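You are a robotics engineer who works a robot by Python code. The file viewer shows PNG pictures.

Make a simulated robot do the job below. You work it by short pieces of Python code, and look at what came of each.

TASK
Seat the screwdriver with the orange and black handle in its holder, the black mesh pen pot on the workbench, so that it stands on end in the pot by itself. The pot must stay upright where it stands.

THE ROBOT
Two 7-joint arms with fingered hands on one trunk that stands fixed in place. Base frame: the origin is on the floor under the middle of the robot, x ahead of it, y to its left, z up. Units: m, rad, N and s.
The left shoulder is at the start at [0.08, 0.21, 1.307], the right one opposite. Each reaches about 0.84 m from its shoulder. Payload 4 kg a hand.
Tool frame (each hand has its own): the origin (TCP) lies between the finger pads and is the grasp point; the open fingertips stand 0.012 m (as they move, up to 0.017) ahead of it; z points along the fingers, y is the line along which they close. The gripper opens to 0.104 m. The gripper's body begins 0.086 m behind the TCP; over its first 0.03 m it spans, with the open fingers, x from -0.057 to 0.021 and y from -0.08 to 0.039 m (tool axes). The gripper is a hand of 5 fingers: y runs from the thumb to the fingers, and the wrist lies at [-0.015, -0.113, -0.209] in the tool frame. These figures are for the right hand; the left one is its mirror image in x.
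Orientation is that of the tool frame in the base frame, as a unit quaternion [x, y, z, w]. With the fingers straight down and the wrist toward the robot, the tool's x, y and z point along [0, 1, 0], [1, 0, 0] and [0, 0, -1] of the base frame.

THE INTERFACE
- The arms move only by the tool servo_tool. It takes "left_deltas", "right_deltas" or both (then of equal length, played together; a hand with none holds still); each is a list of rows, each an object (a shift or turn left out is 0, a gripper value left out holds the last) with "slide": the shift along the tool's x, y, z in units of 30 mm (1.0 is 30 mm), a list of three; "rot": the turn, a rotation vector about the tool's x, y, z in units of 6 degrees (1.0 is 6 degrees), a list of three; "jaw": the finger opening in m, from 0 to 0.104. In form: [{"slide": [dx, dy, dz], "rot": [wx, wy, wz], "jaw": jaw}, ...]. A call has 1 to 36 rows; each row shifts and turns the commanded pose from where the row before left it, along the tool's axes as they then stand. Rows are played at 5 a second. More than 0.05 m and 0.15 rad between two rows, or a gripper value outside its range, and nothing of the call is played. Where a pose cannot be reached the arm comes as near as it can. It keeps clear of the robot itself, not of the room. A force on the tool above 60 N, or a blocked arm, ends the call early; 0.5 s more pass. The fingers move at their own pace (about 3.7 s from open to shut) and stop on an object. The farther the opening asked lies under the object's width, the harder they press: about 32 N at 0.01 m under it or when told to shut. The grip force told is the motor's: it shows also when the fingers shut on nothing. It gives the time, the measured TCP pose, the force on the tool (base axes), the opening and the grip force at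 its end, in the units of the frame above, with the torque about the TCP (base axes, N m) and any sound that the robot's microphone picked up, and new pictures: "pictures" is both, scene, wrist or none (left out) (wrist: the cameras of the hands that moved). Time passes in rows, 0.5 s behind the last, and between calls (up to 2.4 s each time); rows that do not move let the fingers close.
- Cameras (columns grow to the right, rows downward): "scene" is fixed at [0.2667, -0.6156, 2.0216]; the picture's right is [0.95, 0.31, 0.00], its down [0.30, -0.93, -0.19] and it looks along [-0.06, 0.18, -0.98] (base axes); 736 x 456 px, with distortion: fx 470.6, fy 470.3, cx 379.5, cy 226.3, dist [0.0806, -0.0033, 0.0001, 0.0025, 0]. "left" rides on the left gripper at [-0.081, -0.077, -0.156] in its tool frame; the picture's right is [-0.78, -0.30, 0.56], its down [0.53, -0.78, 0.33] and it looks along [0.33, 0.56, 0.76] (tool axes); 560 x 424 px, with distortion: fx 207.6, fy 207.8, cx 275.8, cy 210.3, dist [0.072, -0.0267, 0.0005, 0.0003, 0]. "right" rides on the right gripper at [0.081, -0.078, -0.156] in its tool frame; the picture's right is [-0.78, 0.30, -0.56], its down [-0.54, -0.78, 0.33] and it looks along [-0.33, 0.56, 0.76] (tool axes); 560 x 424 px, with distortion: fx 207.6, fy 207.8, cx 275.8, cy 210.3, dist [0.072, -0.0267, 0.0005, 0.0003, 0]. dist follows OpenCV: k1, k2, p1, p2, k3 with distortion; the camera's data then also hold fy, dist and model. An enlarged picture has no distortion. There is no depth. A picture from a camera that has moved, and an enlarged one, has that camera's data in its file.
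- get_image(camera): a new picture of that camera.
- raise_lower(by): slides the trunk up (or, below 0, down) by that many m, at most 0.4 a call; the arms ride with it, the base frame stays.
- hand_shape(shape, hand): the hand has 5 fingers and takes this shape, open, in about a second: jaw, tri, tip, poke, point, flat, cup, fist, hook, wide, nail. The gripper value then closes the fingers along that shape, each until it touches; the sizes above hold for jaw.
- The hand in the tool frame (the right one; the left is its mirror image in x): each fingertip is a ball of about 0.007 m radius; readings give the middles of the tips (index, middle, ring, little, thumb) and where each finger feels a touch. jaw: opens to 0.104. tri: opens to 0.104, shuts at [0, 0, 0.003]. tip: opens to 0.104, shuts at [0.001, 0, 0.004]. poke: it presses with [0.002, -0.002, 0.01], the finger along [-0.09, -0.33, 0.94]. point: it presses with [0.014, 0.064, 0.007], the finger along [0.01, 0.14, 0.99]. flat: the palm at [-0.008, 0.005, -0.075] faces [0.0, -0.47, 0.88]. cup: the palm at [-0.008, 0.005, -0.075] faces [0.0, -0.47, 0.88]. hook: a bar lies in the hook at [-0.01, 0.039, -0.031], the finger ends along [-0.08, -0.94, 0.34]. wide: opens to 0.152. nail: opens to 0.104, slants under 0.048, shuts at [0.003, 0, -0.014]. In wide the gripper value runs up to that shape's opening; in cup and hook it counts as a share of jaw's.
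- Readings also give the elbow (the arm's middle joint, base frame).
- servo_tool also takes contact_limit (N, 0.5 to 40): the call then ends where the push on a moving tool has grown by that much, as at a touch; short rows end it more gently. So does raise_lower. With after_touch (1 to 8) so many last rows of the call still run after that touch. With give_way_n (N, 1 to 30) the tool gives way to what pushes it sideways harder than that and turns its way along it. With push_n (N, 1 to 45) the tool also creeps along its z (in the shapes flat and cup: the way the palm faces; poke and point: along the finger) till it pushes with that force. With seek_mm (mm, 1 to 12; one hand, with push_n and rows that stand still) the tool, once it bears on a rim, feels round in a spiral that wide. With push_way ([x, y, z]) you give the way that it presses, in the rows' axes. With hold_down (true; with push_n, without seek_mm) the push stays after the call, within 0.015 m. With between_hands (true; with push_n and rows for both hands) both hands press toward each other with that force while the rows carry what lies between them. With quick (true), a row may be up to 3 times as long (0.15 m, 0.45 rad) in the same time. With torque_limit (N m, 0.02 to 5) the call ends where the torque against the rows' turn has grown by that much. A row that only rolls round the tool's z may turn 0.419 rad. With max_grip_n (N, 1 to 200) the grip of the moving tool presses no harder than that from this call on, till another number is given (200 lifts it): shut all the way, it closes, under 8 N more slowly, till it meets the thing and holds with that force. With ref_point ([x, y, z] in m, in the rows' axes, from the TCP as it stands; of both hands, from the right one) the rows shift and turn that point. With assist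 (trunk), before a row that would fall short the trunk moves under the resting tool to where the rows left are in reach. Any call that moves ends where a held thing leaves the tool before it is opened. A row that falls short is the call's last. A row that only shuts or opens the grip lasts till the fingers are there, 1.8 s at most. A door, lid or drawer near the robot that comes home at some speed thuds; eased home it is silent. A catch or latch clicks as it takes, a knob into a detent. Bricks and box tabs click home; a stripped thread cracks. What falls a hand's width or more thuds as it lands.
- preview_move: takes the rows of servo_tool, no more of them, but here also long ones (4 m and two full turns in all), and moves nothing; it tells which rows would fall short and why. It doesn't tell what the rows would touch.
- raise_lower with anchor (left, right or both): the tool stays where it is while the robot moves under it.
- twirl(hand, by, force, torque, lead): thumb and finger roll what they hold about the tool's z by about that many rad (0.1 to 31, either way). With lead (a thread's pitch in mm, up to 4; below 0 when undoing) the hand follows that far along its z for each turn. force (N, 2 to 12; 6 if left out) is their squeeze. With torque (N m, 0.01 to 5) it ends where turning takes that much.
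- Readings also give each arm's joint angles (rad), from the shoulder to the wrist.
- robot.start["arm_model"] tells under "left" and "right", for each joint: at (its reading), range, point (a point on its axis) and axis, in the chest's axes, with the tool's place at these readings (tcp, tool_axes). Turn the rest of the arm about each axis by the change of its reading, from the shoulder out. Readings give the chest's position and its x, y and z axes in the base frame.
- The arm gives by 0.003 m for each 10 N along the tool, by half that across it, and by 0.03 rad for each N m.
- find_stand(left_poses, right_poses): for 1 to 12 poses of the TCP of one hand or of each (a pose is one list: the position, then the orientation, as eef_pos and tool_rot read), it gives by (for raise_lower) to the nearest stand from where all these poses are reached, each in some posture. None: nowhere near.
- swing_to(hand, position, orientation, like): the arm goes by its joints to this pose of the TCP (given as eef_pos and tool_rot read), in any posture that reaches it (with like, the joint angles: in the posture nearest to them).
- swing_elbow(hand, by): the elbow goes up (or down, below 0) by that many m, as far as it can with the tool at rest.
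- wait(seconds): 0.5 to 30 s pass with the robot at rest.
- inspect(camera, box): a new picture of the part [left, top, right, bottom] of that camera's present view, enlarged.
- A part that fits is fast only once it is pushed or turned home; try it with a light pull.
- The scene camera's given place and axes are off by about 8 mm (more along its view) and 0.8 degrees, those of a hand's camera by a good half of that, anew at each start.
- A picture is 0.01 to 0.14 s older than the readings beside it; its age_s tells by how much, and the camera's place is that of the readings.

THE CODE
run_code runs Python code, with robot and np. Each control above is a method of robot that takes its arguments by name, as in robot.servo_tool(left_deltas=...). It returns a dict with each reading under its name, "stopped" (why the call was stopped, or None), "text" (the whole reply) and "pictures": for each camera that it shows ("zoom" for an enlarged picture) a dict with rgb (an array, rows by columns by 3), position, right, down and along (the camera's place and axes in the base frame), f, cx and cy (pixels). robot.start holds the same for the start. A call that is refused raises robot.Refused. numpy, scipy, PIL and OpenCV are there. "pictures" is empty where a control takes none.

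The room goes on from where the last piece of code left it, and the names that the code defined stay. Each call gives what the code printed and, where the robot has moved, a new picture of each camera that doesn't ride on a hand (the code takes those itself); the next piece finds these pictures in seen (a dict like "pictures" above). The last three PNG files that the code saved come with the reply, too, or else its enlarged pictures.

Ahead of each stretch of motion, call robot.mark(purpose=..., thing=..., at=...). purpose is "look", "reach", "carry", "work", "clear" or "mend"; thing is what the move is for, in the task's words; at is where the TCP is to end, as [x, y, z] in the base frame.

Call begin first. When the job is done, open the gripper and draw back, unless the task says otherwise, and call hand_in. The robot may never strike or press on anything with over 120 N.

Request:
begin()

```text
The code runs in /workdir/runs/start0.
t: 0.0
left_eef_pos: [0.45, -0.0625, 1.2334]
left_tool_rot: [0.707, 0.707, 0.0, -0.001]
left_contact_force: [-0.7, 0.5, 0.1]
left_torque: [0.0, -0.02, 0.03]
left_gripper_width: 0.1037
left_grip_force: 0.0
left_shape: jaw
left_fingertips: [[-0.0067, 0.0578, 0.0025], [0.0114, 0.0596, 0.0038], [0.0282, 0.06, 0.0011], [0.043, 0.0572, -0.0197], [0.0004, -0.0589, 0.0014]]
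left_joint angles: [-1.087, 1.182, 0.396, 1.618, -0.934, -1.986, 0.101]
left_elbow: [0.1986, -0.0339, 1.178]
right_eef_pos: [0.2327, -0.6629, 1.2416]
right_tool_rot: [0.707, 0.707, 0.0, -0.001]
right_contact_force: [0.4, -0.4, 0.5]
right_torque: [0.0, 0.0, -0.01]
right_gripper_width: 0.1037
right_grip_force: 0.0
right_shape: jaw
right_fingertips: [[0.0061, 0.058, 0.0026], [-0.0117, 0.0585, 0.004], [-0.0281, 0.0588, -0.0002], [-0.0424, 0.0571, -0.0182], [-0.0004, -0.0592, 0.0019]]
right_joint angles: [1.761, 1.381, -0.497, 1.114, 1.328, -1.944, -0.777]
right_elbow: [0.0162, -0.4965, 1.2321]
trunk travel left (down, up): [-0.682, 0.158]
chest position: [0.0021, -0.0031, 1.3077]
chest axes: [[1.0, 0.0002, -0.0014], [-0.0002, 1.0, 0.0025], [0.0014, -0.0025, 1.0]]
at 0 s; pictures: scene
```

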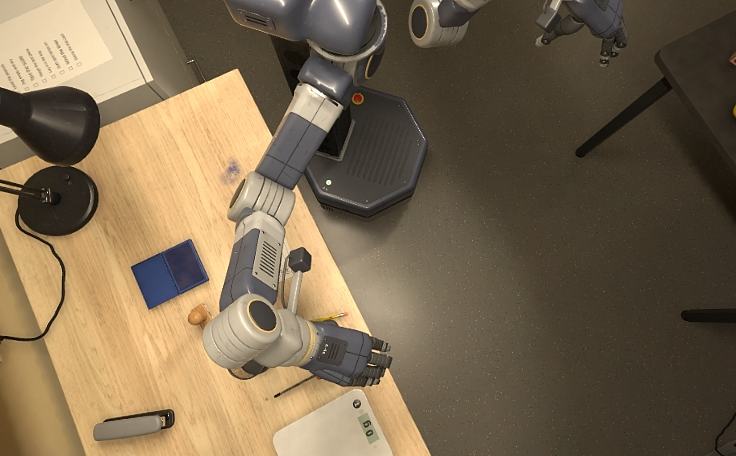

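```python
import numpy as np, json
from PIL import Image
print(robot.start.keys())
print({k:v for k,v in robot.start['pictures']['scene'].items() if k!='rgb'})
print(robot.start['arm_model'])
r=robot.get_image(camera='right'); pr=r['pictures']['right']
print({k:v for k,v in pr.items() if k!='rgb'})
Image.fromarray(pr['rgb']).resize((1120,848),Image.LANCZOS).save('r0.png')
l=robot.get_image(camera='left'); pl=l['pictures']['left']
Image.fromarray(pl['rgb']).resize((1120,848),Image.LANCZOS).save('l0.png')
z=robot.inspect(camera='scene',box=[170,260,420,440]); pz=z['pictures']['zoom']
print({k:v for k,v in pz.items() if k!='rgb'}, pz['rgb'].shape)
Image.fromarray(pz['rgb']).save('z0.png')
```

```text
dict_keys(['stopped', 'text', 't', 'left_eef_pos', 'left_tool_rot', 'left_contact_force', 'left_torque', 'left_gripper_width', 'left_grip_force', 'left_shape', 'left_fingertips', 'left_joint angles', 'left_elbow', 'right_eef_pos', 'right_tool_rot', 'right_contact_force', 'right_torque', 'right_gripper_width', 'right_grip_force', 'right_shape', 'right_fingertips', 'right_joint angles', 'right_elbow', 'trunk travel left (down, up)', 'chest position', 'chest axes', 'pictures', 'arm_model'])
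{'position': array([ 0.2667, -0.6156,  2.0216]), 'right': array([0.9511, 0.3089, 0.    ]), 'down': array([ 0.3035, -0.9343, -0.1871]), 'along': array([-0.0578,  0.1779, -0.9823]), 'f': 470.6, 'cx': 379.5, 'cy': 226.3, 'fy': 470.3, 'dist': array([ 0.0806, -0.0033,  0.0001,  0.0025,  0.    ]), 'model': 'radial', 'age_s': 0.114}
{'left': {'at': [-1.08682, 1.18106, 0.39654, 1.61775, -0.93305, -1.98636, 0.1014], 'range': [[-1.8675, 1.8675], [-1.15192, 2.16421], [-2.56563, 2.56563], [0.03491, 2.56563], [-2.86234, 2.86234], [-2.00713, 2.00713], [-3.00197, 3.00197]], 'point': [[0.0781, 0.2135, 0.0697], [0.0782, 0.2133, -0.0003], [0.1169, 0.1395, -0.0343], [0.1974, -0.0301, -0.1306], [0.2347, -0.0222, -0.0402], [0.3332, -0.0405, 0.1375], [0.3754, -0.0407, 0.0816]], 'axis': [[-0.0014, 0.0025, 1.0], [-0.8851, -0.4654, -0.0001], [-0.431, 0.8197, 0.3772], [-0.7487, -0.5582, 0.3576], [-0.483, 0.0897, -0.871], [-0.0809, -0.9951, -0.0576], [-0.6027, 0.0028, 0.7979]], 'slides': [False, False, False, False, False, False, False], 'tcp': [0.4469, -0.0562, -0.0716], 'tool_axes': [[0.0001, 1.0, -0.0034], [1.0, 0.0, 0.0012], [0.0012, -0.0034, -1.0]]}, 'right': {'at': [1.76034, 1.38073, -0.49724, 1.11439, 1.32785, -1.9436, -0.77737], 'range': [[-1.8675, 1.8675], [-1.15192, 2.16421], [-2.56563, 2.56563], [0.03491, 2.56563], [-2.86234, 2.86234], [-2.00713, 2.00713], [-3.00197, 3.00197]], 'point': [[0.0781, -0.2065, 0.0707], [0.0781, -0.2067, 0.0007], [0.0615, -0.2935, -0.0161], [0.014, -0.4911, -0.0726], [0.0509, -0.5385, 0.005], [0.1141, -0.6712, 0.1465], [0.1563, -0.6714, 0.0906]], 'axis': [[0.0014, -0.0025, -1.0], [-0.9821, 0.1885, -0.0019], [-0.1848, -0.9649, -0.1867], [-0.8808, 0.0784, 0.467], [0.3099, -0.6504, 0.6935], [-0.5594, -0.7145, -0.4201], [0.6032, -0.0033, -0.7976]], 'slides': [False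, False, False, False, False, False, False], 'tcp': [0.2279, -0.657, -0.0626], 'tool_axes': [[0.0, 1.0, -0.0041], [1.0, 0.0, 0.0017], [0.0017, -0.0041, -1.0]]}}
{'position': array([ 0.1539, -0.5813,  1.3961]), 'right': array([ 0.2971, -0.7768,  0.5553]), 'down': array([-0.7777, -0.5342, -0.3313]), 'along': array([ 0.554 , -0.3334, -0.7629]), 'f': 207.6, 'cx': 275.8, 'cy': 210.3, 'fy': 207.8, 'dist': array([ 0.072 , -0.0267,  0.0005,  0.0003,  0.    ]), 'model': 'radial', 'age_s': 0.1}
{'position': array([ 0.2667, -0.6156,  2.0216]), 'right': array([0.9511, 0.3089, 0.    ]), 'down': array([ 0.3035, -0.9343, -0.1871]), 'along': array([-0.0578,  0.1779, -0.9823]), 'f': 1208.4, 'cx': 581.7, 'cy': -85.5, 'age_s': 0.114} (454, 736, 3)
at 0 s; pictures: r0.png, l0.png, z0.png
```

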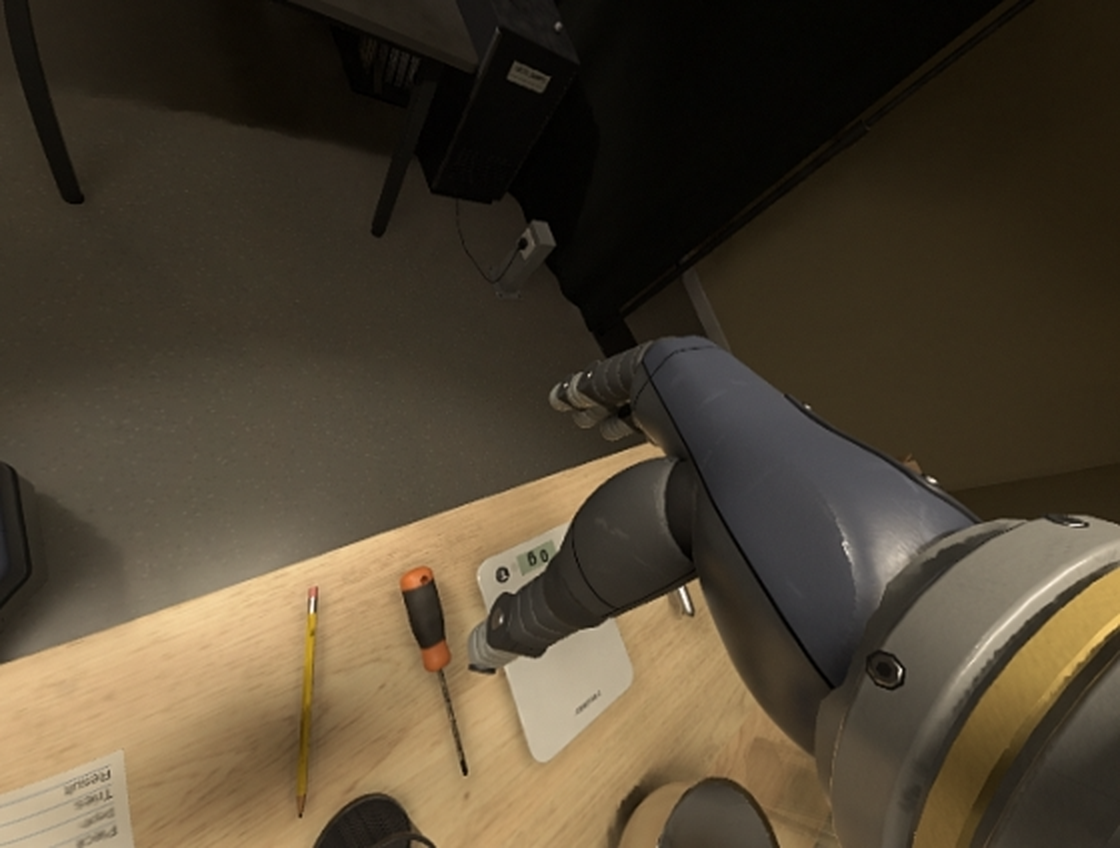

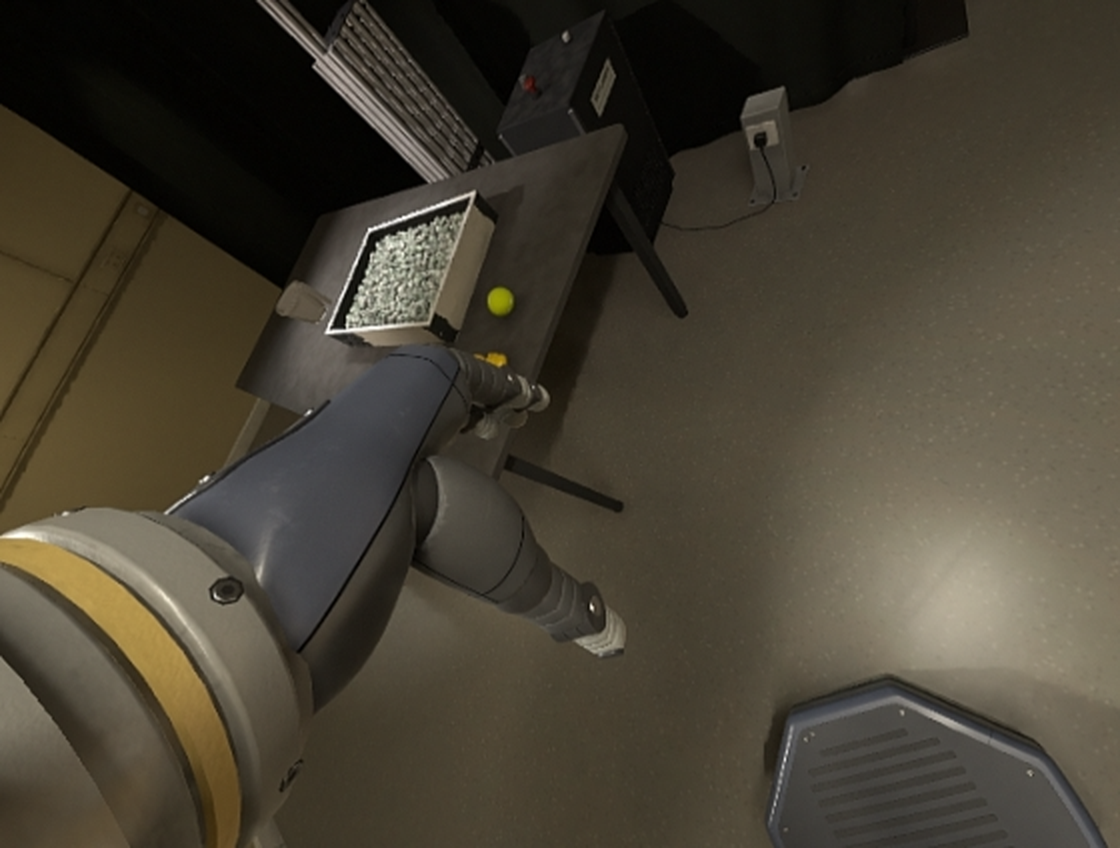

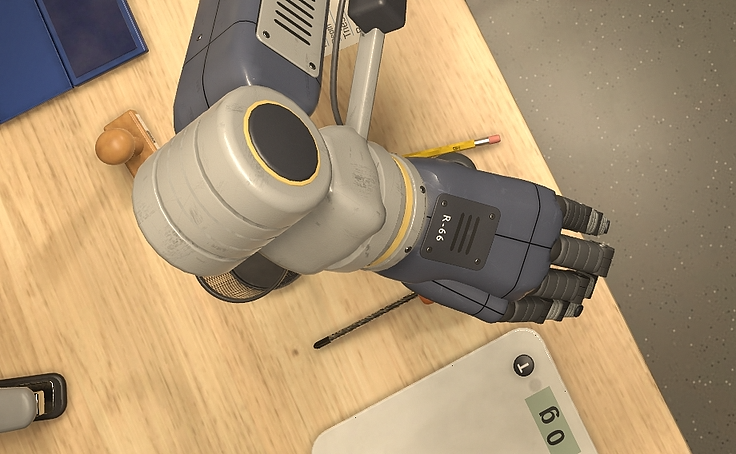

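```python
import cv2
from scipy.spatial.transform import Rotation as Rot
def ray(p,u,v):
    if 'dist' in p:
        K=np.array([[p['f'],0,p['cx']],[0,p.get('fy',p['f']),p['cy']],[0,0,1]])
        x,y=cv2.undistortPoints(np.array([[[u,v]]],float),K,np.array(p['dist'])).ravel()
    else:
        x,y=(u-p['cx'])/p['f'],(v-p['cy'])/p['f']
    d=x*np.array(p['right'])+y*np.array(p['down'])+np.array(p['along'])
    return np.array(p['position']),d/np.linalg.norm(d)
def onz(p,u,v,z):
    o,d=ray(p,u,v); return o+d*(z-o[2])/d[2]
def tri(*obs):
    A=np.zeros((3,3));b=np.zeros(3);rs=[]
    for p,u,v in obs:
        o,d=ray(p,u,v);M=np.eye(3)-np.outer(d,d);A+=M;b+=M@o;rs.append((o,M))
    X=np.linalg.solve(A,b)
    return X,[float(np.linalg.norm(M@(X-o))) for o,M in rs]
def proj(p,X):
    X=np.atleast_2d(X)-np.array(p['position'])
    c=np.stack([X@p['right'],X@p['down'],X@p['along']],1)
    K=np.array([[p['f'],0,p['cx']],[0,p.get('fy',p['f']),p['cy']],[0,0,1]])
    uv,_=cv2.projectPoints(c,np.zeros(3),np.zeros(3),K,np.array(p.get('dist',np.zeros(5))))
    return uv.reshape(-1,2)
def zoom(cam,box,name):
    p=robot.inspect(camera=cam,box=box)['pictures']['zoom']
    Image.fromarray(p['rgb']).save(name); print(name,p['rgb'].shape,p['f'],p['cx'],p['cy']); return p
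zr1=zoom('right',[130,270,330,424],'zr1.png')
zs1=zoom('scene',[260,300,400,420],'zs1.png')
zs2=zoom('scene',[200,330,320,410],'zs2.png')
```

```text
zr1.png (420, 560, 3) 596.0 405.8 -165.8
zs1.png (454, 736, 3) 1813.4 557.6 -282.6
zs2.png (454, 736, 3) 2701.8 1046.3 -587.9
at 0 s; pictures: zr1.png, zs1.png, zs2.png
```

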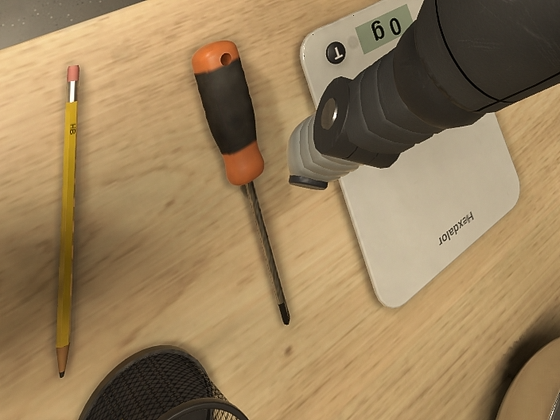

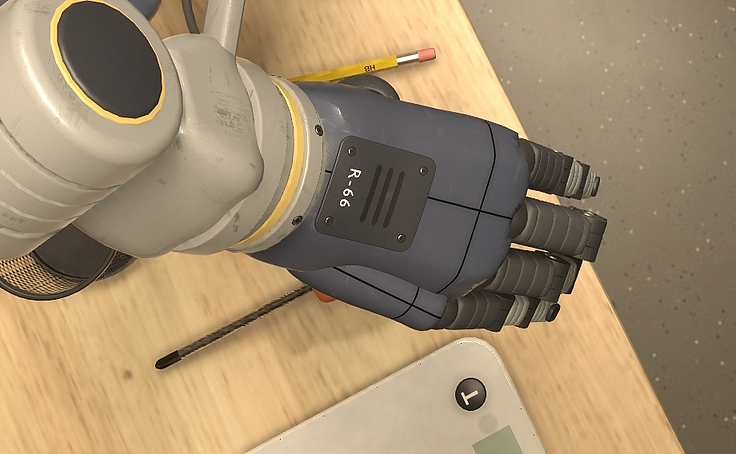

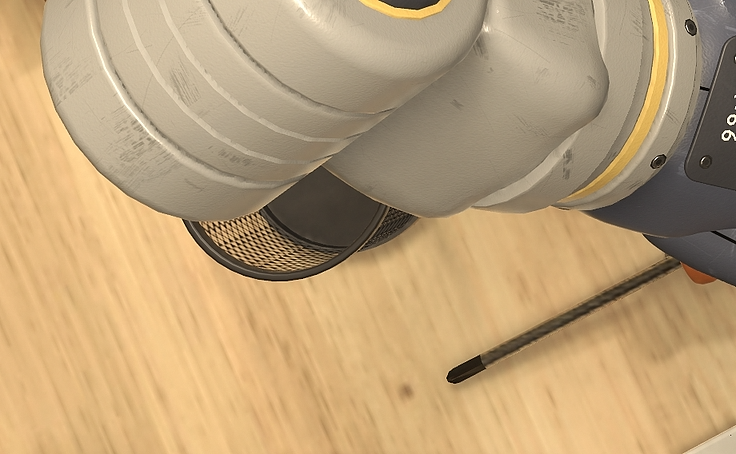

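```python
np.set_printoptions(precision=4,suppress=True)
print('tip',tri((zr1,287,324),(zs1,156,366)))
print('knot',tri((zr1,288,351),(zs1,127,375)))
print('eraser',tri((zr1,73.5,66),(zs1,436,53)))
print('T',tri((zr1,336,52),(zs1,471,394)))
print('HB',tri((zr1,72,129),(zs1,370,68)))
print('shaft base',tri((zr1,248,184),(zs1,311,288)))
zr2=zoom('right',[140,380,240,424],'zr2.png')
zr3=zoom('right',[180,275,260,345],'zr3.png')
zs3=zoom('scene',[0,60,440,456],'zs3.png')
```

```text
tip (array([ 0.0903, -0.861 ,  0.8765]), [0.001870917483010115, 0.0018709174830101342])
knot (array([ 0.0746, -0.8725,  0.8704]), [0.0018148750932317046, 0.001814875093231706])
eraser (array([ 0.1922, -0.6321,  0.8489]), [0.001825909865418765, 0.0018259098654187199])
T (array([ 0.2781, -0.8141,  0.8924]), [0.0007857222808005088, 0.0007857222808003134])
HB (array([ 0.1544, -0.655 ,  0.8408]), [0.0011123369391928067, 0.0011123369391928843])
shaft base (array([ 0.1641, -0.791 ,  0.8697]), [0.0013148909873021207, 0.001314890987302024])
zr2.png (420, 560, 3) 1215.0 760.4 -861.1
zr3.png (420, 560, 3) 1285.7 618.9 -392.8
zs3.png (454, 736, 3) 548.7 429.6 191.7
at 0 s; pictures: zr2.png, zr3.png, zs3.png
```

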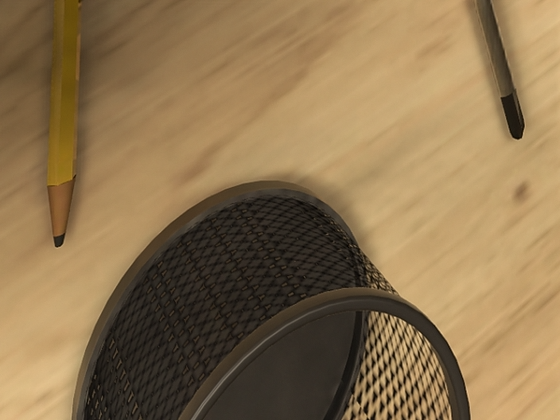

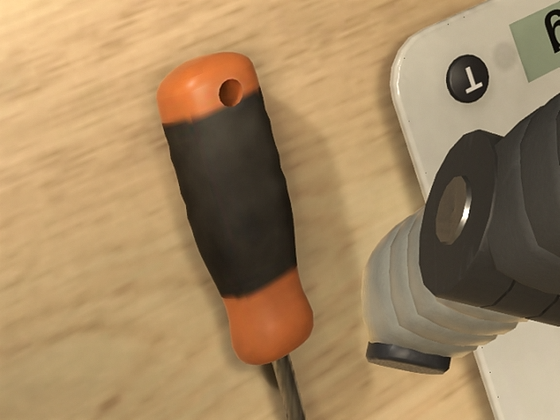

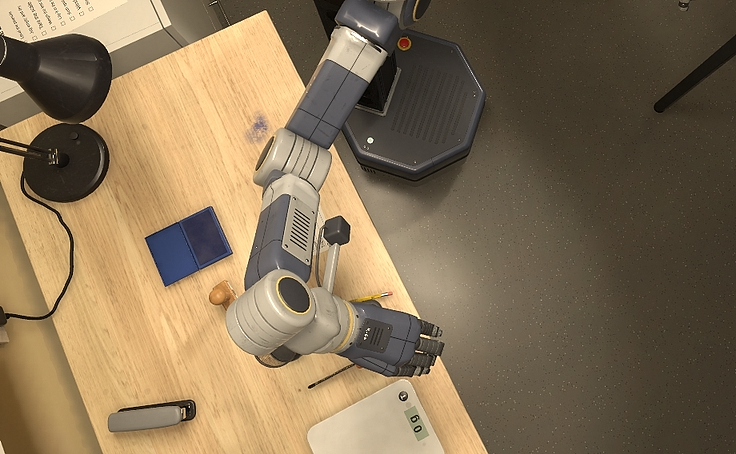

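```python
ps0=robot.start['pictures']['scene']
for zt in (0.845,0.86,0.875):
    butt=onz(zr1,214,47,zt+0.015); neck=onz(zr1,247,180,zt+0.012); tip=onz(zr1,287,324,zt+0.005)
    print(zt,'butt',butt,'neck',neck,'tip',tip,np.linalg.norm(butt-tip),np.linalg.norm(butt-neck),'width',np.linalg.norm(onz(zr3,172,165,zt+.015)-onz(zr3,277,143,zt+.015)))
    print('  scale corner',onz(zr1,302,55,zt+0.02),onz(zr1,380,300,zt+0.02),'pencil',onz(zr1,73,66,zt),onz(zr1,61,377,zt))
    print('  pot rim ctr',onz(zs2,283,180,zt+0.10),'stamp',onz(pz,115,147,zt+0.06))
def pose(r,h='right'):
    return np.array(r[h+'_eef_pos']),Rot.from_quat(r[h+'_tool_rot'])
def rows_from(p0,R0,poses,jaws=None):
    rows=[];p,R=p0,R0
    for i,(q,Q) in enumerate(poses):
        row={'slide':(R.inv().apply(q-p)/0.03).tolist(),'rot':((R.inv()*Q).as_rotvec()/np.radians(6)).tolist()}
        if jaws is not None: row['jaw']=float(jaws[i] if np.ndim(jaws) else jaws)
        rows.append(row);p,R=q,Q
    return rows
def ease(n):
    t=np.arange(1,n+1)/n; return 0.5-0.5*np.cos(np.pi*t)
def line(p0,R0,p1,R1,n):
    w=(R0.inv()*R1).as_rotvec()
    return [(p0+(p1-p0)*s,R0*Rot.from_rotvec(w*s)) for s in ease(n)]
def frame(x,z):
    x=np.array(x,float);x/=np.linalg.norm(x);z=np.array(z,float);z=z-x*(x@z);z/=np.linalg.norm(z)
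    return Rot.from_matrix(np.stack([x,np.cross(z,x),z],1))
zt=0.86
butt=onz(zr1,214,47,zt+0.015); tip=onz(zr1,287,324,zt+0.005)
a=butt-tip;a[2]=0;a/=np.linalg.norm(a)
Rg=frame(a,[0,0,-1]); g=butt-a*0.03
p0,R0=pose(robot.start)
pre=np.array([g[0],g[1],1.01])
print(g,a)
rows=rows_from(p0,R0,line(p0,R0,pre,Rg,12)+line(pre,Rg,g,Rg,6))
print(robot.preview_move(right_deltas=rows)['text'])
for ang in (-30,-45,-60,-90):
    Rp=frame([0,0,1],[np.cos(np.radians(ang)),np.sin(np.radians(ang)),0])
    over=np.array([0.02,-0.79,1.16]);inn=np.array([0.02,-0.79,1.03])
    rows=rows_from(p0,R0,[(pre,Rg),(g,Rg),(pre,Rg),(over,Rp),(inn,Rp)])
    pv=robot.preview_move(right_deltas=rows);print(ang,pv)
```

```text
0.845 butt [ 0.2453 -0.72    0.86  ] neck [ 0.1654 -0.7946  0.857 ] tip [ 0.0851 -0.8756  0.85  ] 0.22359330055660095 0.10932553754475154 width 0.041081444520268566
  scale corner [ 0.2697 -0.7954  0.865 ] [ 0.12   -0.9455  0.865 ] pencil [ 0.1932 -0.6306  0.845 ] [ 0.0242 -0.7286  0.845 ]
  pot rim ctr [ 0.0169 -0.7975  0.945 ] stamp [-0.1354 -0.7485  0.905 ]
0.86 butt [ 0.2427 -0.7161  0.875 ] neck [ 0.1651 -0.7886  0.872 ] tip [ 0.087  -0.8675  0.865 ] 0.21748013218619602 0.10629030905904999 width 0.03993199167974623
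  scale corner [ 0.2664 -0.7894  0.88  ] [ 0.121  -0.9353  0.88  ] pencil [ 0.1921 -0.6292  0.86  ] [ 0.0277 -0.7246  0.86  ]
  pot rim ctr [ 0.0204 -0.7949  0.96  ] stamp [-0.13   -0.7467  0.92  ]
0.875 butt [ 0.2402 -0.7122  0.89  ] neck [ 0.1648 -0.7827  0.887 ] tip [ 0.0889 -0.8595  0.88  ] 0.2113673621489477 0.10325515620429822 width 0.03878253883922389
  scale corner [ 0.2631 -0.7833  0.895 ] [ 0.122 -0.925  0.895] pencil [ 0.191  -0.6279  0.875 ] [ 0.0313 -0.7206  0.875 ]
  pot rim ctr [ 0.0239 -0.7924  0.975 ] stamp [-0.1246 -0.7449  0.935 ]
[ 0.2212 -0.737   0.875 ] [0.7169 0.6972 0.    ]
every row is in reach
right fingertips at the last pose, as now bent (base frame): [[0.264, -0.774, 0.872], [0.252, -0.786, 0.871], [0.24, -0.798, 0.875], [0.228, -0.807, 0.894], [0.178, -0.694, 0.873]]
-30 {'stopped': None, 'text': 'every row is in reach\nright fingertips at the last pose, as now bent (base frame): [[-0.009, -0.841, 1.036], [-0.008, -0.842, 1.019], [-0.012, -0.84, 1.002], [-0.027, -0.829, 0.987], [0.049, -0.739, 1.03]]', 'every row is in reach': '', 'right fingertips at the last pose, as now bent (base frame)': [[-0.009, -0.841, 1.036], [-0.008, -0.842, 1.019], [-0.012, -0.84, 1.002], [-0.027, -0.829, 0.987], [0.049, -0.739, 1.03]], 'pictures': {}}
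-45 {'stopped': None, 'text': 'every row is in reach\nright fingertips at the last pose, as now bent (base frame): [[-0.021, -0.832, 1.036], [-0.021, -0.834, 1.019], [-0.024, -0.831, 1.002], [-0.036, -0.816, 0.987], [0.061, -0.749, 1.03]]', 'every row is in reach': '', 'right fingertips at the last pose, as now bent (base frame)': [[-0.021, -0.832, 1.036], [-0.021, -0.834, 1.019], [-0.024, -0.831, 1.002], [-0.036, -0.816, 0.987], [0.061, -0.749, 1.03]], 'pictures': {}}
-60 {'stopped': None, 'text': 'every row is in reach\nright fingertips at the last pose, as now bent (base frame): [[-0.031, -0.821, 1.036], [-0.031, -0.822, 1.019], [-0.033, -0.819, 1.002], [-0.041, -0.801, 0.987], [0.07, -0.761, 1.03]]', 'every row is in reach': '', 'right fingertips at the last pose, as now bent (base frame)': [[-0.031, -0.821, 1.036], [-0.031, -0.822, 1.019], [-0.033, -0.819, 1.002], [-0.041, -0.801, 0.987], [0.07, -0.761, 1.03]], 'pictures': {}}
-90 {'stopped': None, 'text': 'every row is in reach\nright fingertips at the last pose, as now bent (base frame): [[-0.04, -0.792, 1.036], [-0.041, -0.793, 1.019], [-0.041, -0.789, 1.002], [-0.039, -0.77, 0.987], [0.077, -0.791, 1.03]]', 'every row is in reach': '', 'right fingertips at the last pose, as now bent (base frame)': [[-0.04, -0.792, 1.036], [-0.041, -0.793, 1.019], [-0.041, -0.789, 1.002], [-0.039, -0.77, 0.987], [0.077, -0.791, 1.03]], 'pictures': {}}
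at 0 s; pictures: scene
```

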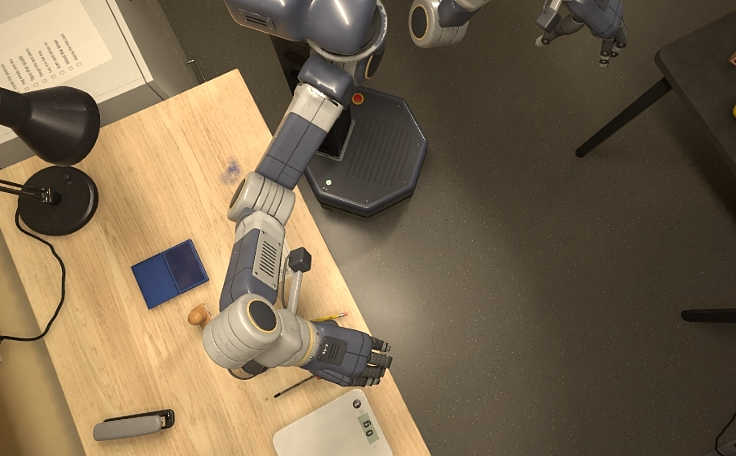

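```python
pre=np.array([g[0],g[1],0.99])
robot.mark(purpose='reach',thing='screwdriver with the orange and black handle',at=g.tolist())
r=robot.servo_tool(right_deltas=rows_from(p0,R0,line(p0,R0,pre,Rg,13),0.068),pictures='both')
print(r['text'])
pr1=r['pictures']['right'];ps1=r['pictures']['scene']
Image.fromarray(pr1['rgb']).resize((1120,848),Image.LANCZOS).save('r1.png')
zs4=zoom('scene',[190,300,330,410],'zs4.png')
```

```text
t: 3.8
left_eef_pos: [0.4499, -0.0625, 1.2336]
left_tool_rot: [0.707, 0.707, -0.001, -0.002]
left_contact_force: [0.3, -0.4, -0.2]
left_torque: [0.01, -0.01, -0.04]
left_gripper_width: 0.1037
left_grip_force: 0.1
left_shape: jaw
left_fingertips: [[-0.0067, 0.0578, 0.0025], [0.0114, 0.0596, 0.0038], [0.0282, 0.06, 0.0011], [0.043, 0.0572, -0.0197], [0.0004, -0.0589, 0.0014]]
left_joint angles: [-1.087, 1.182, 0.396, 1.616, -0.934, -1.988, 0.101]
left_elbow: [0.2026, -0.0344, 1.1791]
right_eef_pos: [0.2195, -0.7372, 0.9896]
right_tool_rot: [0.927, 0.376, 0.0, -0.002]
right_contact_force: [-1.1, -0.8, -0.7]
right_torque: [-0.03, 0.02, 0.02]
right_gripper_width: 0.0682
right_grip_force: 0.1
right_shape: jaw
right_fingertips: [[0.0056, 0.0417, 0.0036], [-0.0111, 0.0403, 0.0039], [-0.0273, 0.0421, 0.0004], [-0.043, 0.043, -0.0127], [0.0003, -0.0433, 0.0033]]
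right_joint angles: [1.588, 0.737, -0.206, 1.227, 0.49, -1.396, -0.545]
right_elbow: [0.0731, -0.3954, 1.0724]
right joints allow a turn about the tool's z of: [2.443, -1.222]
trunk travel left (down, up): [-0.682, 0.158]
chest position: [0.0021, -0.0028, 1.3078]
chest axes: [[1.0, 0.0, -0.0015], [0.0, 1.0, 0.0023], [0.0015, -0.0023, 1.0]]
zs4.png (454, 736, 3) 1967.1 862.0 -304.5
at 4 s; pictures: scene, r1.png, zs4.png
```

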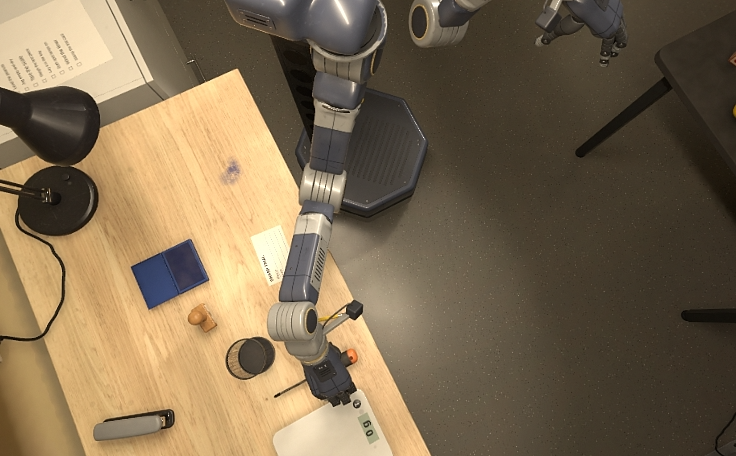

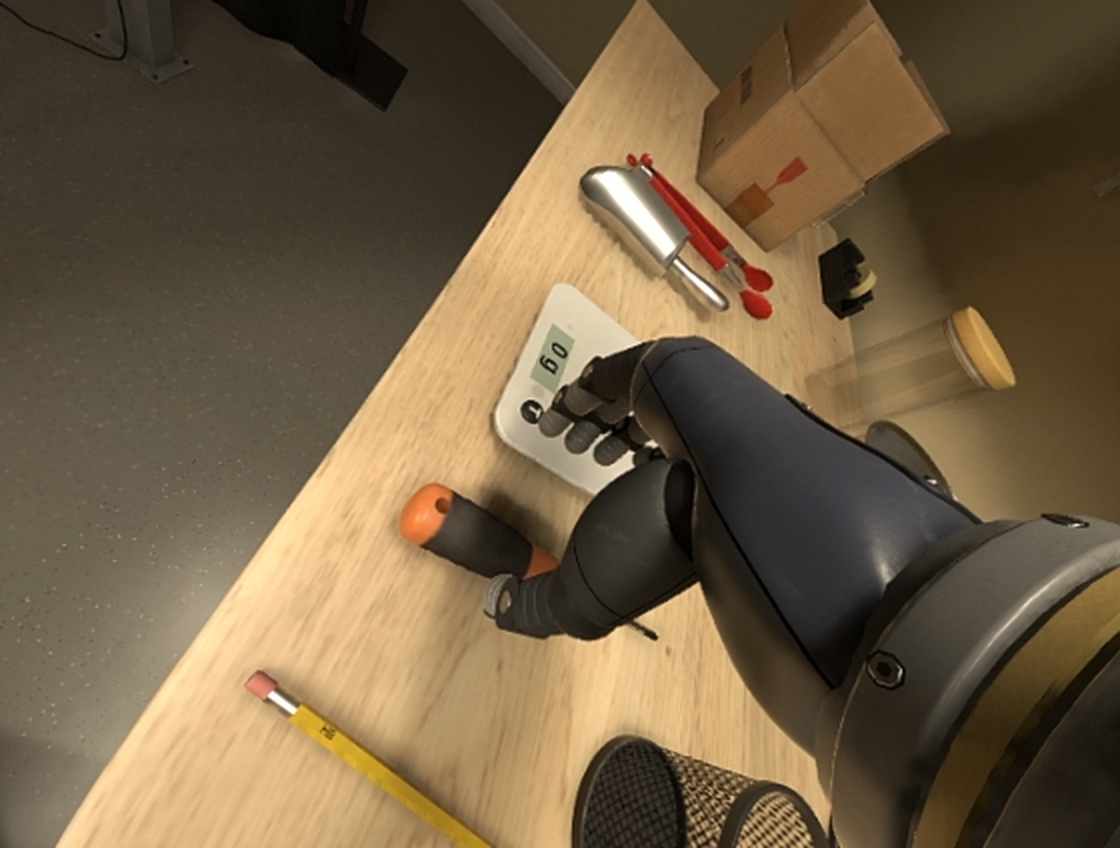

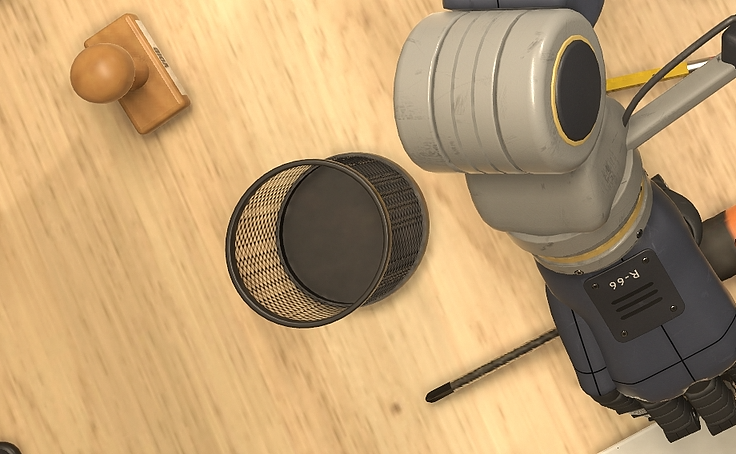

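```python
r1=r
zr4=zoom('right',[185,185,345,335],'zr4.png')
zr5=zoom('right',[110,320,250,424],'zr5.png')
zr6=zoom('right',[275,305,430,424],'zr6.png')
```

```text
zr4.png (420, 560, 3) 592.7 310.0 72.0
zr5.png (420, 560, 3) 864.8 663.1 -434.0
zr6.png (420, 560, 3) 771.4 5.6 -338.3
at 4 s; pictures: zr4.png, zr5.png, zr6.png
```

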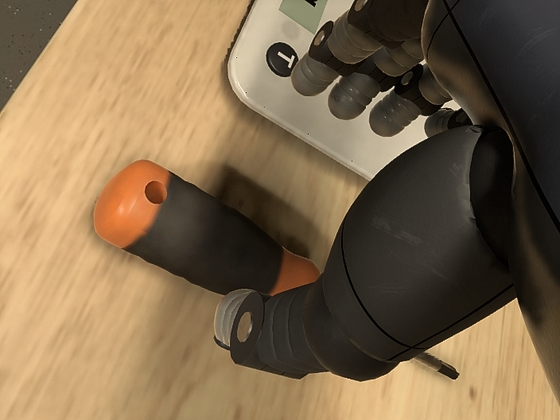

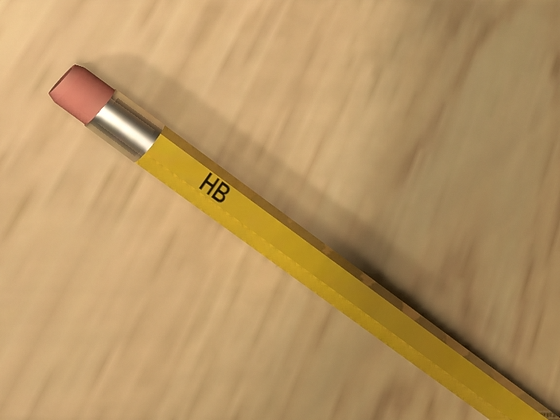

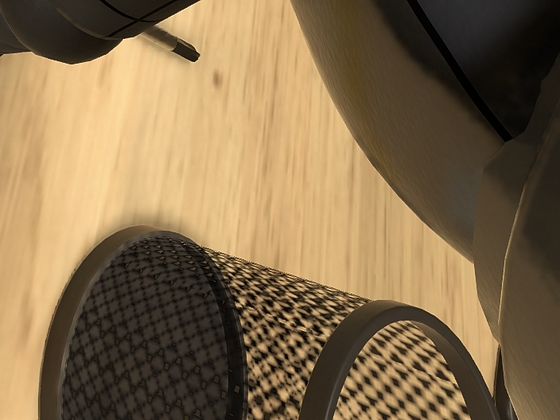

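```python
zs5=zoom('scene',[215,328,290,388],'zs5.png')
zs6=zoom('scene',[290,335,400,415],'zs6.png')
zs7=zoom('scene',[235,218,305,292],'zs7.png')
```

```text
zs5.png (454, 736, 3) 3602.4 1330.4 -770.3
zs6.png (454, 736, 3) 2729.4 567.3 -626.9
zs7.png (454, 736, 3) 2895.2 1038.6 51.2
at 4 s; pictures: zs5.png, zs6.png, zs7.png
```

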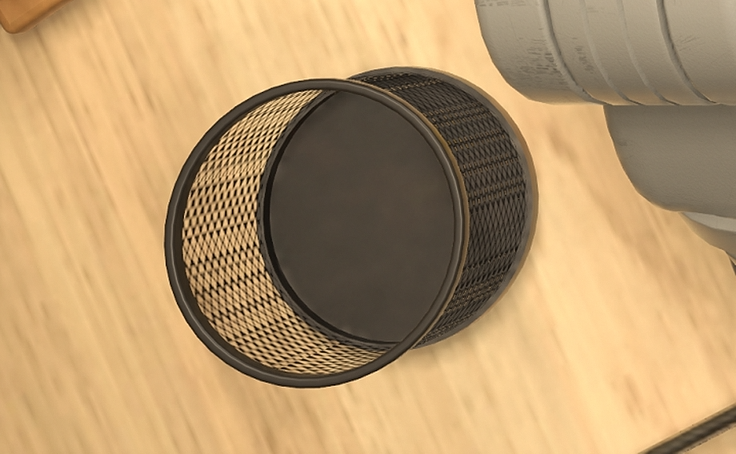

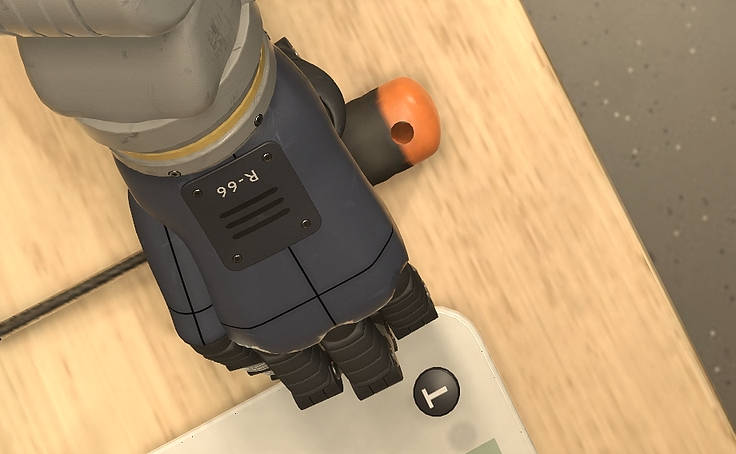

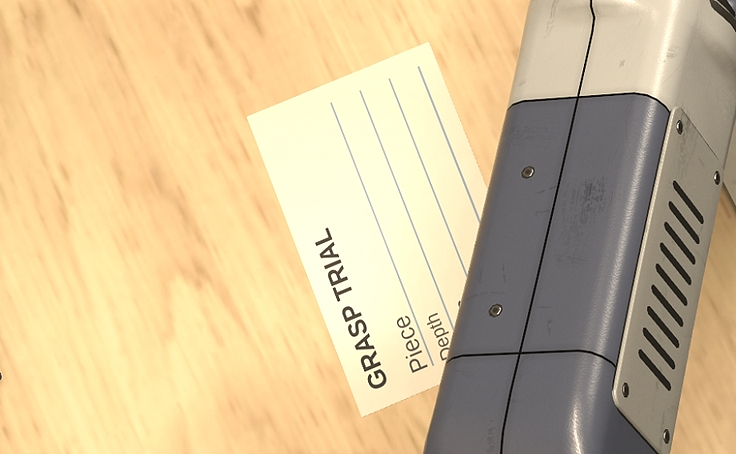

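```python
from scipy.optimize import least_squares
P0=pose(robot.start);P1=pose(r1)
obs={
'tip':[(zr2,518,139,P0),(zr6,197,57,P1),(zs2,447,379,None)],
'knot':[(zr2,521,191,P0),(zr6,218,79,P1),(zs2,406,391,None)],
'hole':[(zr3,230.5,93,P0),(zr4,155,192,P1),(zs6,402,132.5,None)],
'T':[(zr3,467,79,P0),(zr4,282,59.5,P1),(zs6,436,392,None)],
'HB':[(zr1,72.5,129.5,P0),(zr5,214,188,P1),(zs1,370,68,None)],
'eraser':[(zr1,73.5,66.5,P0),(zr5,62,80,P1),(zs1,436,53,None)],
}
for k,v in obs.items(): print(k,tri(*[o[:3] for o in v[:2]]),tri(*[o[:3] for o in v]))
def corr(p,P,c):
    q=dict(p)
    if P is None:
        dR=Rot.from_rotvec(c[9:12]);q['position']=p['position']+c[6:9]
    else:
        dR=Rot.from_rotvec(P[1].apply(c[3:6]));q['position']=p['position']+P[1].apply(c[0:3])
    for k in('right','down','along'):q[k]=dR.apply(p[k])
    return q
sig=np.array([.003]*3+[.005]*3+[.006,.006,.010]+[.009]*3)
def ba(obs):
    names=list(obs)
    def res(x):
        c=x[:12];out=list(c/sig)
        for i,n in enumerate(names):
            X=x[12+3*i:15+3*i]
            for p,u,v,P in obs[n]:
                s=0.0008 if P is None else 0.002
                out+=list((proj(corr(p,P,c),X)[0]-[u,v])/p['f']/s)
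        return np.array(out)
    x0=np.concatenate([np.zeros(12)]+[tri(*[o[:3] for o in obs[n]])[0] for n in names])
    s=least_squares(res,x0,x_scale=0.01)
    cov=np.linalg.inv(s.jac.T@s.jac);sd=np.sqrt(np.diag(cov))
    print('cost',s.cost,'c',s.x[:12])
    for i,n in enumerate(names):print(n,s.x[12+3*i:15+3*i],sd[12+3*i:15+3*i])
    return s.x[:12],{n:s.x[12+3*i:15+3*i] for i,n in enumerate(names)}
C,PT=ba(obs)
def fitring(sets,x0):
    def res(x):
        out=[]
        for p,P,pts in sets:
            q=corr(p,P,C)
            for u,v in pts: out.append(np.linalg.norm(onz(q,u,v,x[2])[:2]-x[:2])-x[3])
        return np.array(out)
    s=least_squares(res,x0);print(s.x,np.abs(s.fun).max());return s.x
rim=fitring([(zs5,None,[(164,240),(320,78),(469,220),(310,388),(205,133),(210,348),(428,338)]),
 (zr6,P1,[(385,300),(333,335),(302,410),(450,330),(491,400)]),(zr2,P0,[(350,288),(260,325),(190,405),(430,325),(467,400)])],[0.02,-0.79,0.96,0.045])
bot=fitring([(zs5,None,[(538,200),(410,67),(500,108),(505,299),(440,342)]),
 (zr6,P1,[(140,226),(80,266),(48,335),(39,400)]),(zr2,P0,[(270,181),(170,222),(100,315),(75,400)])],[0.02,-0.79,0.86,0.045])
print(proj(corr(zr4,P1,C),P1[0]+P1[1].apply(r1['right_fingertips'])),proj(zr4,P1[0]+P1[1].apply(r1['right_fingertips'])))
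```

```text
tip (array([ 0.0902, -0.8535,  0.8919]), [0.0004163284581576032, 0.00041632845815748855]) (array([ 0.0906, -0.857 ,  0.8881]), [0.001990693805478183, 0.0019777825738431084, 0.0034938180457750197])
knot (array([ 0.0763, -0.8626,  0.8893]), [0.0002948899020045524, 0.0002948899020048747]) (array([ 0.0762, -0.8668,  0.8848]), [0.0019430501604142494, 0.002143884209363238, 0.003493249553225733])
hole (array([ 0.2353, -0.7246,  0.8946]), [0.0006583642654388244, 0.0006583642654389097]) (array([ 0.2345, -0.7245,  0.8959]), [0.000788906791604683, 0.001272559608689064, 0.0016418064301696085])
T (array([ 0.2775, -0.8093,  0.9018]), [0.0020875736784265035, 0.0020875736784264826]) (array([ 0.2783, -0.8131,  0.8965]), [0.002055085662153208, 0.002599408870345954, 0.0015693221949486032])
HB (array([ 0.1553, -0.6462,  0.8896]), [0.002090971415251904, 0.002090971415251756]) (array([ 0.1554, -0.6495,  0.8814]), [0.000469652272912411, 0.005024503968614137, 0.005347399471436717])
eraser (array([ 0.191 , -0.6248,  0.8887]), [0.0025866590925964846, 0.002586659092596409]) (array([ 0.1916, -0.6279,  0.8791]), [0.0010418593329453506, 0.005488230433731474, 0.005600234961272549])
cost 2.5820945782087517 c [-0.0025  0.0039 -0.0004 -0.0051  0.0006 -0.0006  0.0004  0.001  -0.0039
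  0.0038 -0.0007  0.0017]
tip [ 0.0982 -0.8493  0.9035] [0.0018 0.002  0.0039]
knot [ 0.0842 -0.8591  0.8997] [0.0019 0.002  0.0039]
hole [ 0.2358 -0.7164  0.9297] [0.0014 0.0017 0.0047]
T [ 0.2784 -0.8046  0.9168] [0.0016 0.0021 0.0041]
HB [ 0.1614 -0.6484  0.9039] [0.0015 0.0013 0.0045]
eraser [ 0.1957 -0.6279  0.9018] [0.0014 0.0013 0.0053]
[ 0.0298 -0.778   0.9932  0.0421] 0.0026331436693906515
[ 0.0293 -0.7785  0.8993  0.0411] 0.000840479952963033
[[317.2027  78.0559]
 [350.8962 105.6287]
 [390.6704 121.4624]
 [446.4127 131.4468]
 [245.335  325.3224]] [[327.3871  70.2529]
 [360.4053  97.6472]
 [399.5214 113.4369]
 [454.7075 123.2817]
 [258.8907 311.4504]]
at 4 s; pictures: none, as the robot has not moved
```

```python
q3=corr(zr3,P0,C);q4=corr(zr4,P1,C);q6=corr(zs6,None,C)
zh=0.9165
tipw=PT['tip']
E={'r3':[(q3,160,110),(q3,259,84),(q3,177,180),(q3,282,160),(q3,200,262),(q3,297,235),(q3,225,305),(q3,299,277),(q3,235,350),(q3,313,320),(q3,203,56)],
   's6':[(q6,385,84),(q6,420,163),(q6,348,101),(q6,378,185),(q6,437,113)],
   'r4':[(q4,160,165),(q4,120,248),(q4,230,206),(q4,190,280)]}
m=(onz(q6,385,84,zh)+onz(q6,420,163,zh))/2
a=m-tipw;a[2]=0;a/=np.linalg.norm(a);b=np.cross([0,0,-1],a)
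print(m,a,b)
for k,v in E.items():
    for q,u,w in v:
        X=onz(q,u,w,zh)-tipw;print(k,(u,w),round(X@a,4),round(X@b,4))
for u,w in [(440,306),(250,400),(160,448)]:
    X=onz(q6,u,w,0.916)-tipw;print('scale',round(X@a,4),round(X@b,4))
for n in ('HB','eraser','hole','T'):
    X=PT[n]-tipw;print(n,round(X@a,4),round(X@b,4))
qs=corr(zs4,None,C)
print('stamp base',onz(qs,135,75,0.91),[onz(qs,102,73,z) for z in(0.94,0.96,0.98)])
```

```text
[ 0.2342 -0.7144  0.9165] [0.71   0.7042 0.    ] [ 0.7042 -0.71    0.    ]
r3 (160, 110) 0.1941 -0.0175
r3 (259, 84) 0.1891 0.0172
r3 (177, 180) 0.1705 -0.0184
r3 (282, 160) 0.1617 0.0173
r3 (200, 262) 0.143 -0.0184
r3 (297, 235) 0.1363 0.0149
r3 (225, 305) 0.1268 -0.0145
r3 (299, 277) 0.1234 0.0115
r3 (235, 350) 0.1125 -0.0153
r3 (313, 320) 0.1085 0.0119
r3 (203, 56) 0.2056 0.0012
s6 (385, 84) 0.192 -0.0165
s6 (420, 163) 0.1911 0.0165
s6 (348, 101) 0.1762 -0.0172
s6 (378, 185) 0.1729 0.0165
s6 (437, 113) 0.2053 0.0025
r4 (160, 165) 0.1911 0.0177
r4 (120, 248) 0.1908 -0.0178
r4 (230, 206) 0.1562 0.0167
r4 (190, 280) 0.1603 -0.0173
scale 0.1745 0.0677
scale 0.0943 0.0659
scale 0.0562 0.0662
HB 0.1863 -0.0981
eraser 0.2251 -0.0885
hole 0.1913 0.0026
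T 0.1595 0.0952
stamp base [-0.1132 -0.7377  0.91  ] [array([-0.1201, -0.7389,  0.94  ]), array([-0.1129, -0.7366,  0.96  ]), array([-0.1058, -0.7343,  0.98  ])]
at 4 s; pictures: none, as the robot has not moved
```

```python
def short(r):
    for k in ('stopped','t','right_eef_pos','right_tool_rot','right_contact_force','right_torque','right_gripper_width','right_grip_force','right_fingertips','right_joint angles','right_elbow'):
        print(k,r.get(k))
    print([l for l in r['text'].split('\n') if not l.startswith(('left_','right_eef','right_tool','right_contact_force','right_torque','right_grip','right_fingertips','right_joint','right_elbow','chest','trunk','t:'))])
el=np.radians(5)
ax=a*np.cos(el)+np.array([0,0,np.sin(el)])
Rg2=frame(ax,[0,0,-1])
g=tipw+ax*0.175+np.array([0,0,0.0005]);print(g)
p,R=pose(r1)
robot.mark(purpose='reach',thing='screwdriver with the orange and black handle',at=g.tolist())
r2=robot.servo_tool(right_deltas=rows_from(p,R,line(p,R,g,Rg2,8),0.058),pictures='both')
short(r2)
pr2=r2['pictures']['right'];P2=pose(r2)
Image.fromarray(pr2['rgb']).resize((1120,848),Image.LANCZOS).save('r2.png')
zr7=zoom('right',[220,130,380,320],'zr7.png')
```

```text
[ 0.222  -0.7265  0.9193]
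stopped None
t 5.6
right_eef_pos [0.2221, -0.7262, 0.9201]
right_tool_rot [0.924, 0.38, 0.039, -0.014]
right_contact_force [0.4, 0.0, 0.0]
right_torque [-0.02, -0.02, 0.03]
right_gripper_width 0.0579
right_grip_force 0.0
right_fingertips [[0.0054, 0.0358, 0.0046], [-0.0107, 0.0362, 0.0032], [-0.0262, 0.0373, 0.0001], [-0.0429, 0.0381, -0.0116], [0.0003, -0.0371, 0.0031]]
right_joint angles [1.587, 0.651, -0.171, 1.103, 0.555, -1.264, -0.646]
right_elbow [0.0739, -0.3731, 1.0559]
['right_shape: jaw', "right joints allow a turn about the tool's z of: [2.443, -1.047]"]
zr7.png (420, 560, 3) 466.5 227.1 178.3
at 6 s; pictures: scene, r2.png, zr7.png
```

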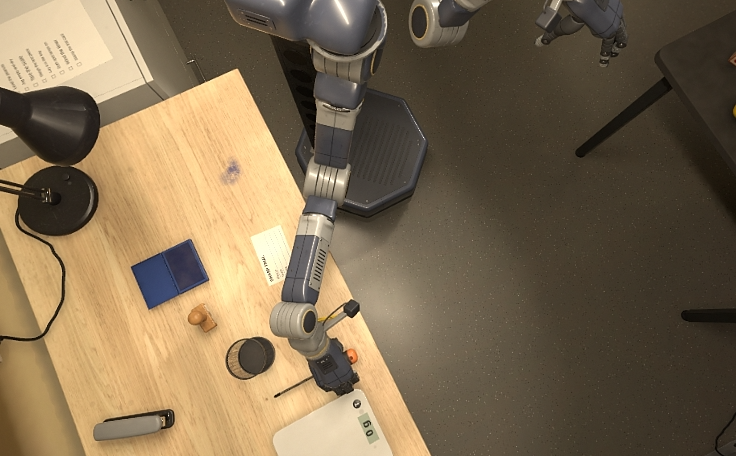

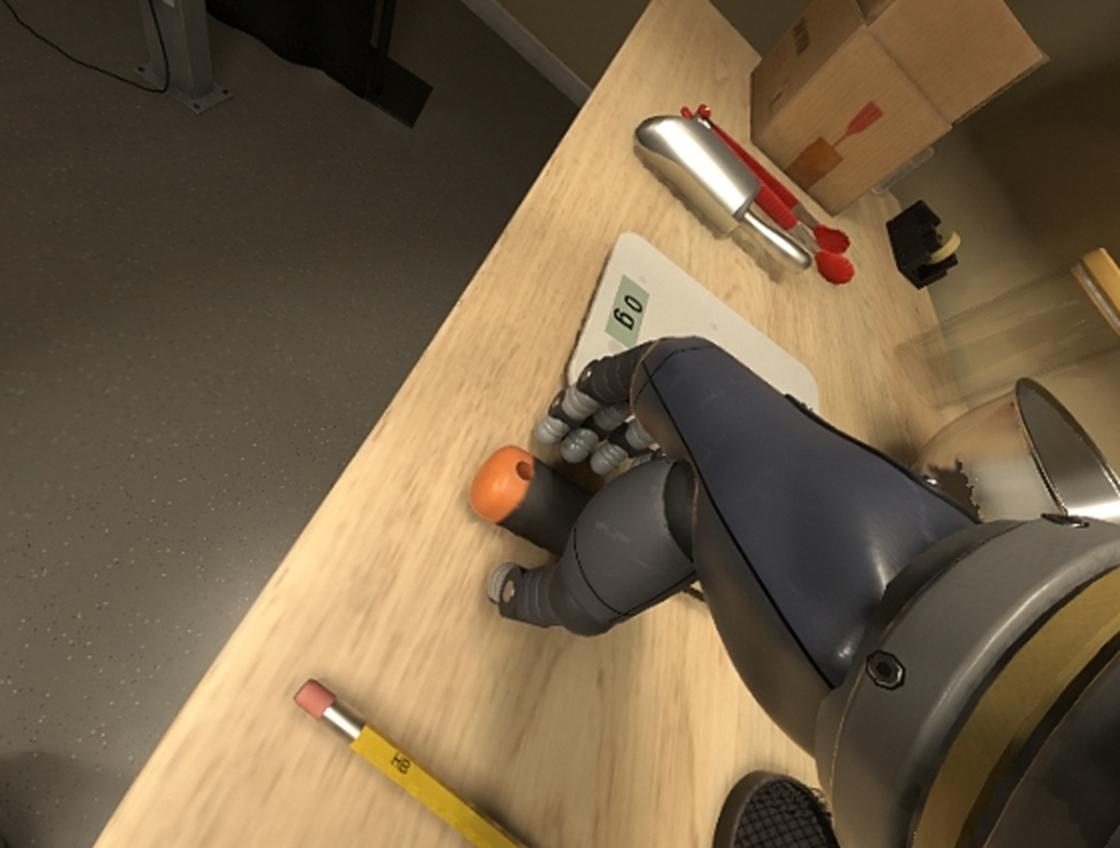

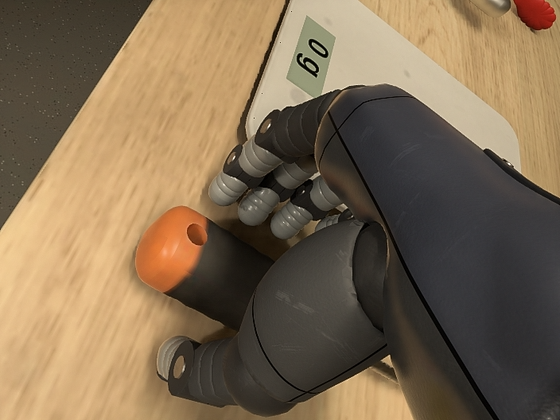

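```python
zr8=zoom('right',[228,195,320,285],'zr8.png')
zr9=zoom('right',[135,330,240,410],'zr9.png')
zr10=zoom('right',[335,280,430,424],'zr10.png')
print(proj(corr(zr8,P2,C),PT['hole']),proj(corr(zr9,P2,C),[PT['HB'],PT['eraser']]))
print(proj(corr(zr8,P2,C),P2[0]+P2[1].apply(r2['right_fingertips'])))
print(proj(corr(zr10,P2,C),[tipw+ax*s for s in (0,0.03,0.06,0.08)]))
```

```text
zr8.png (420, 560, 3) 977.3 288.4 71.8
zr9.png (420, 560, 3) 1147.0 749.5 -636.1
zr10.png (420, 560, 3) 638.4 -36.0 -206.8
[[220.3737 198.884 ]] [[339.5166 286.2006]
 [ 77.8226  90.3743]]
[[286.8073 109.033 ]
 [348.4099 144.3464]
 [411.1694 172.2313]
 [503.2742 193.7627]
 [189.249  459.9165]]
[[302.9775 134.0003]
 [254.8069 105.067 ]
 [202.3286  73.5462]
 [164.6558  50.9183]]
at 6 s; pictures: zr8.png, zr9.png, zr10.png
```

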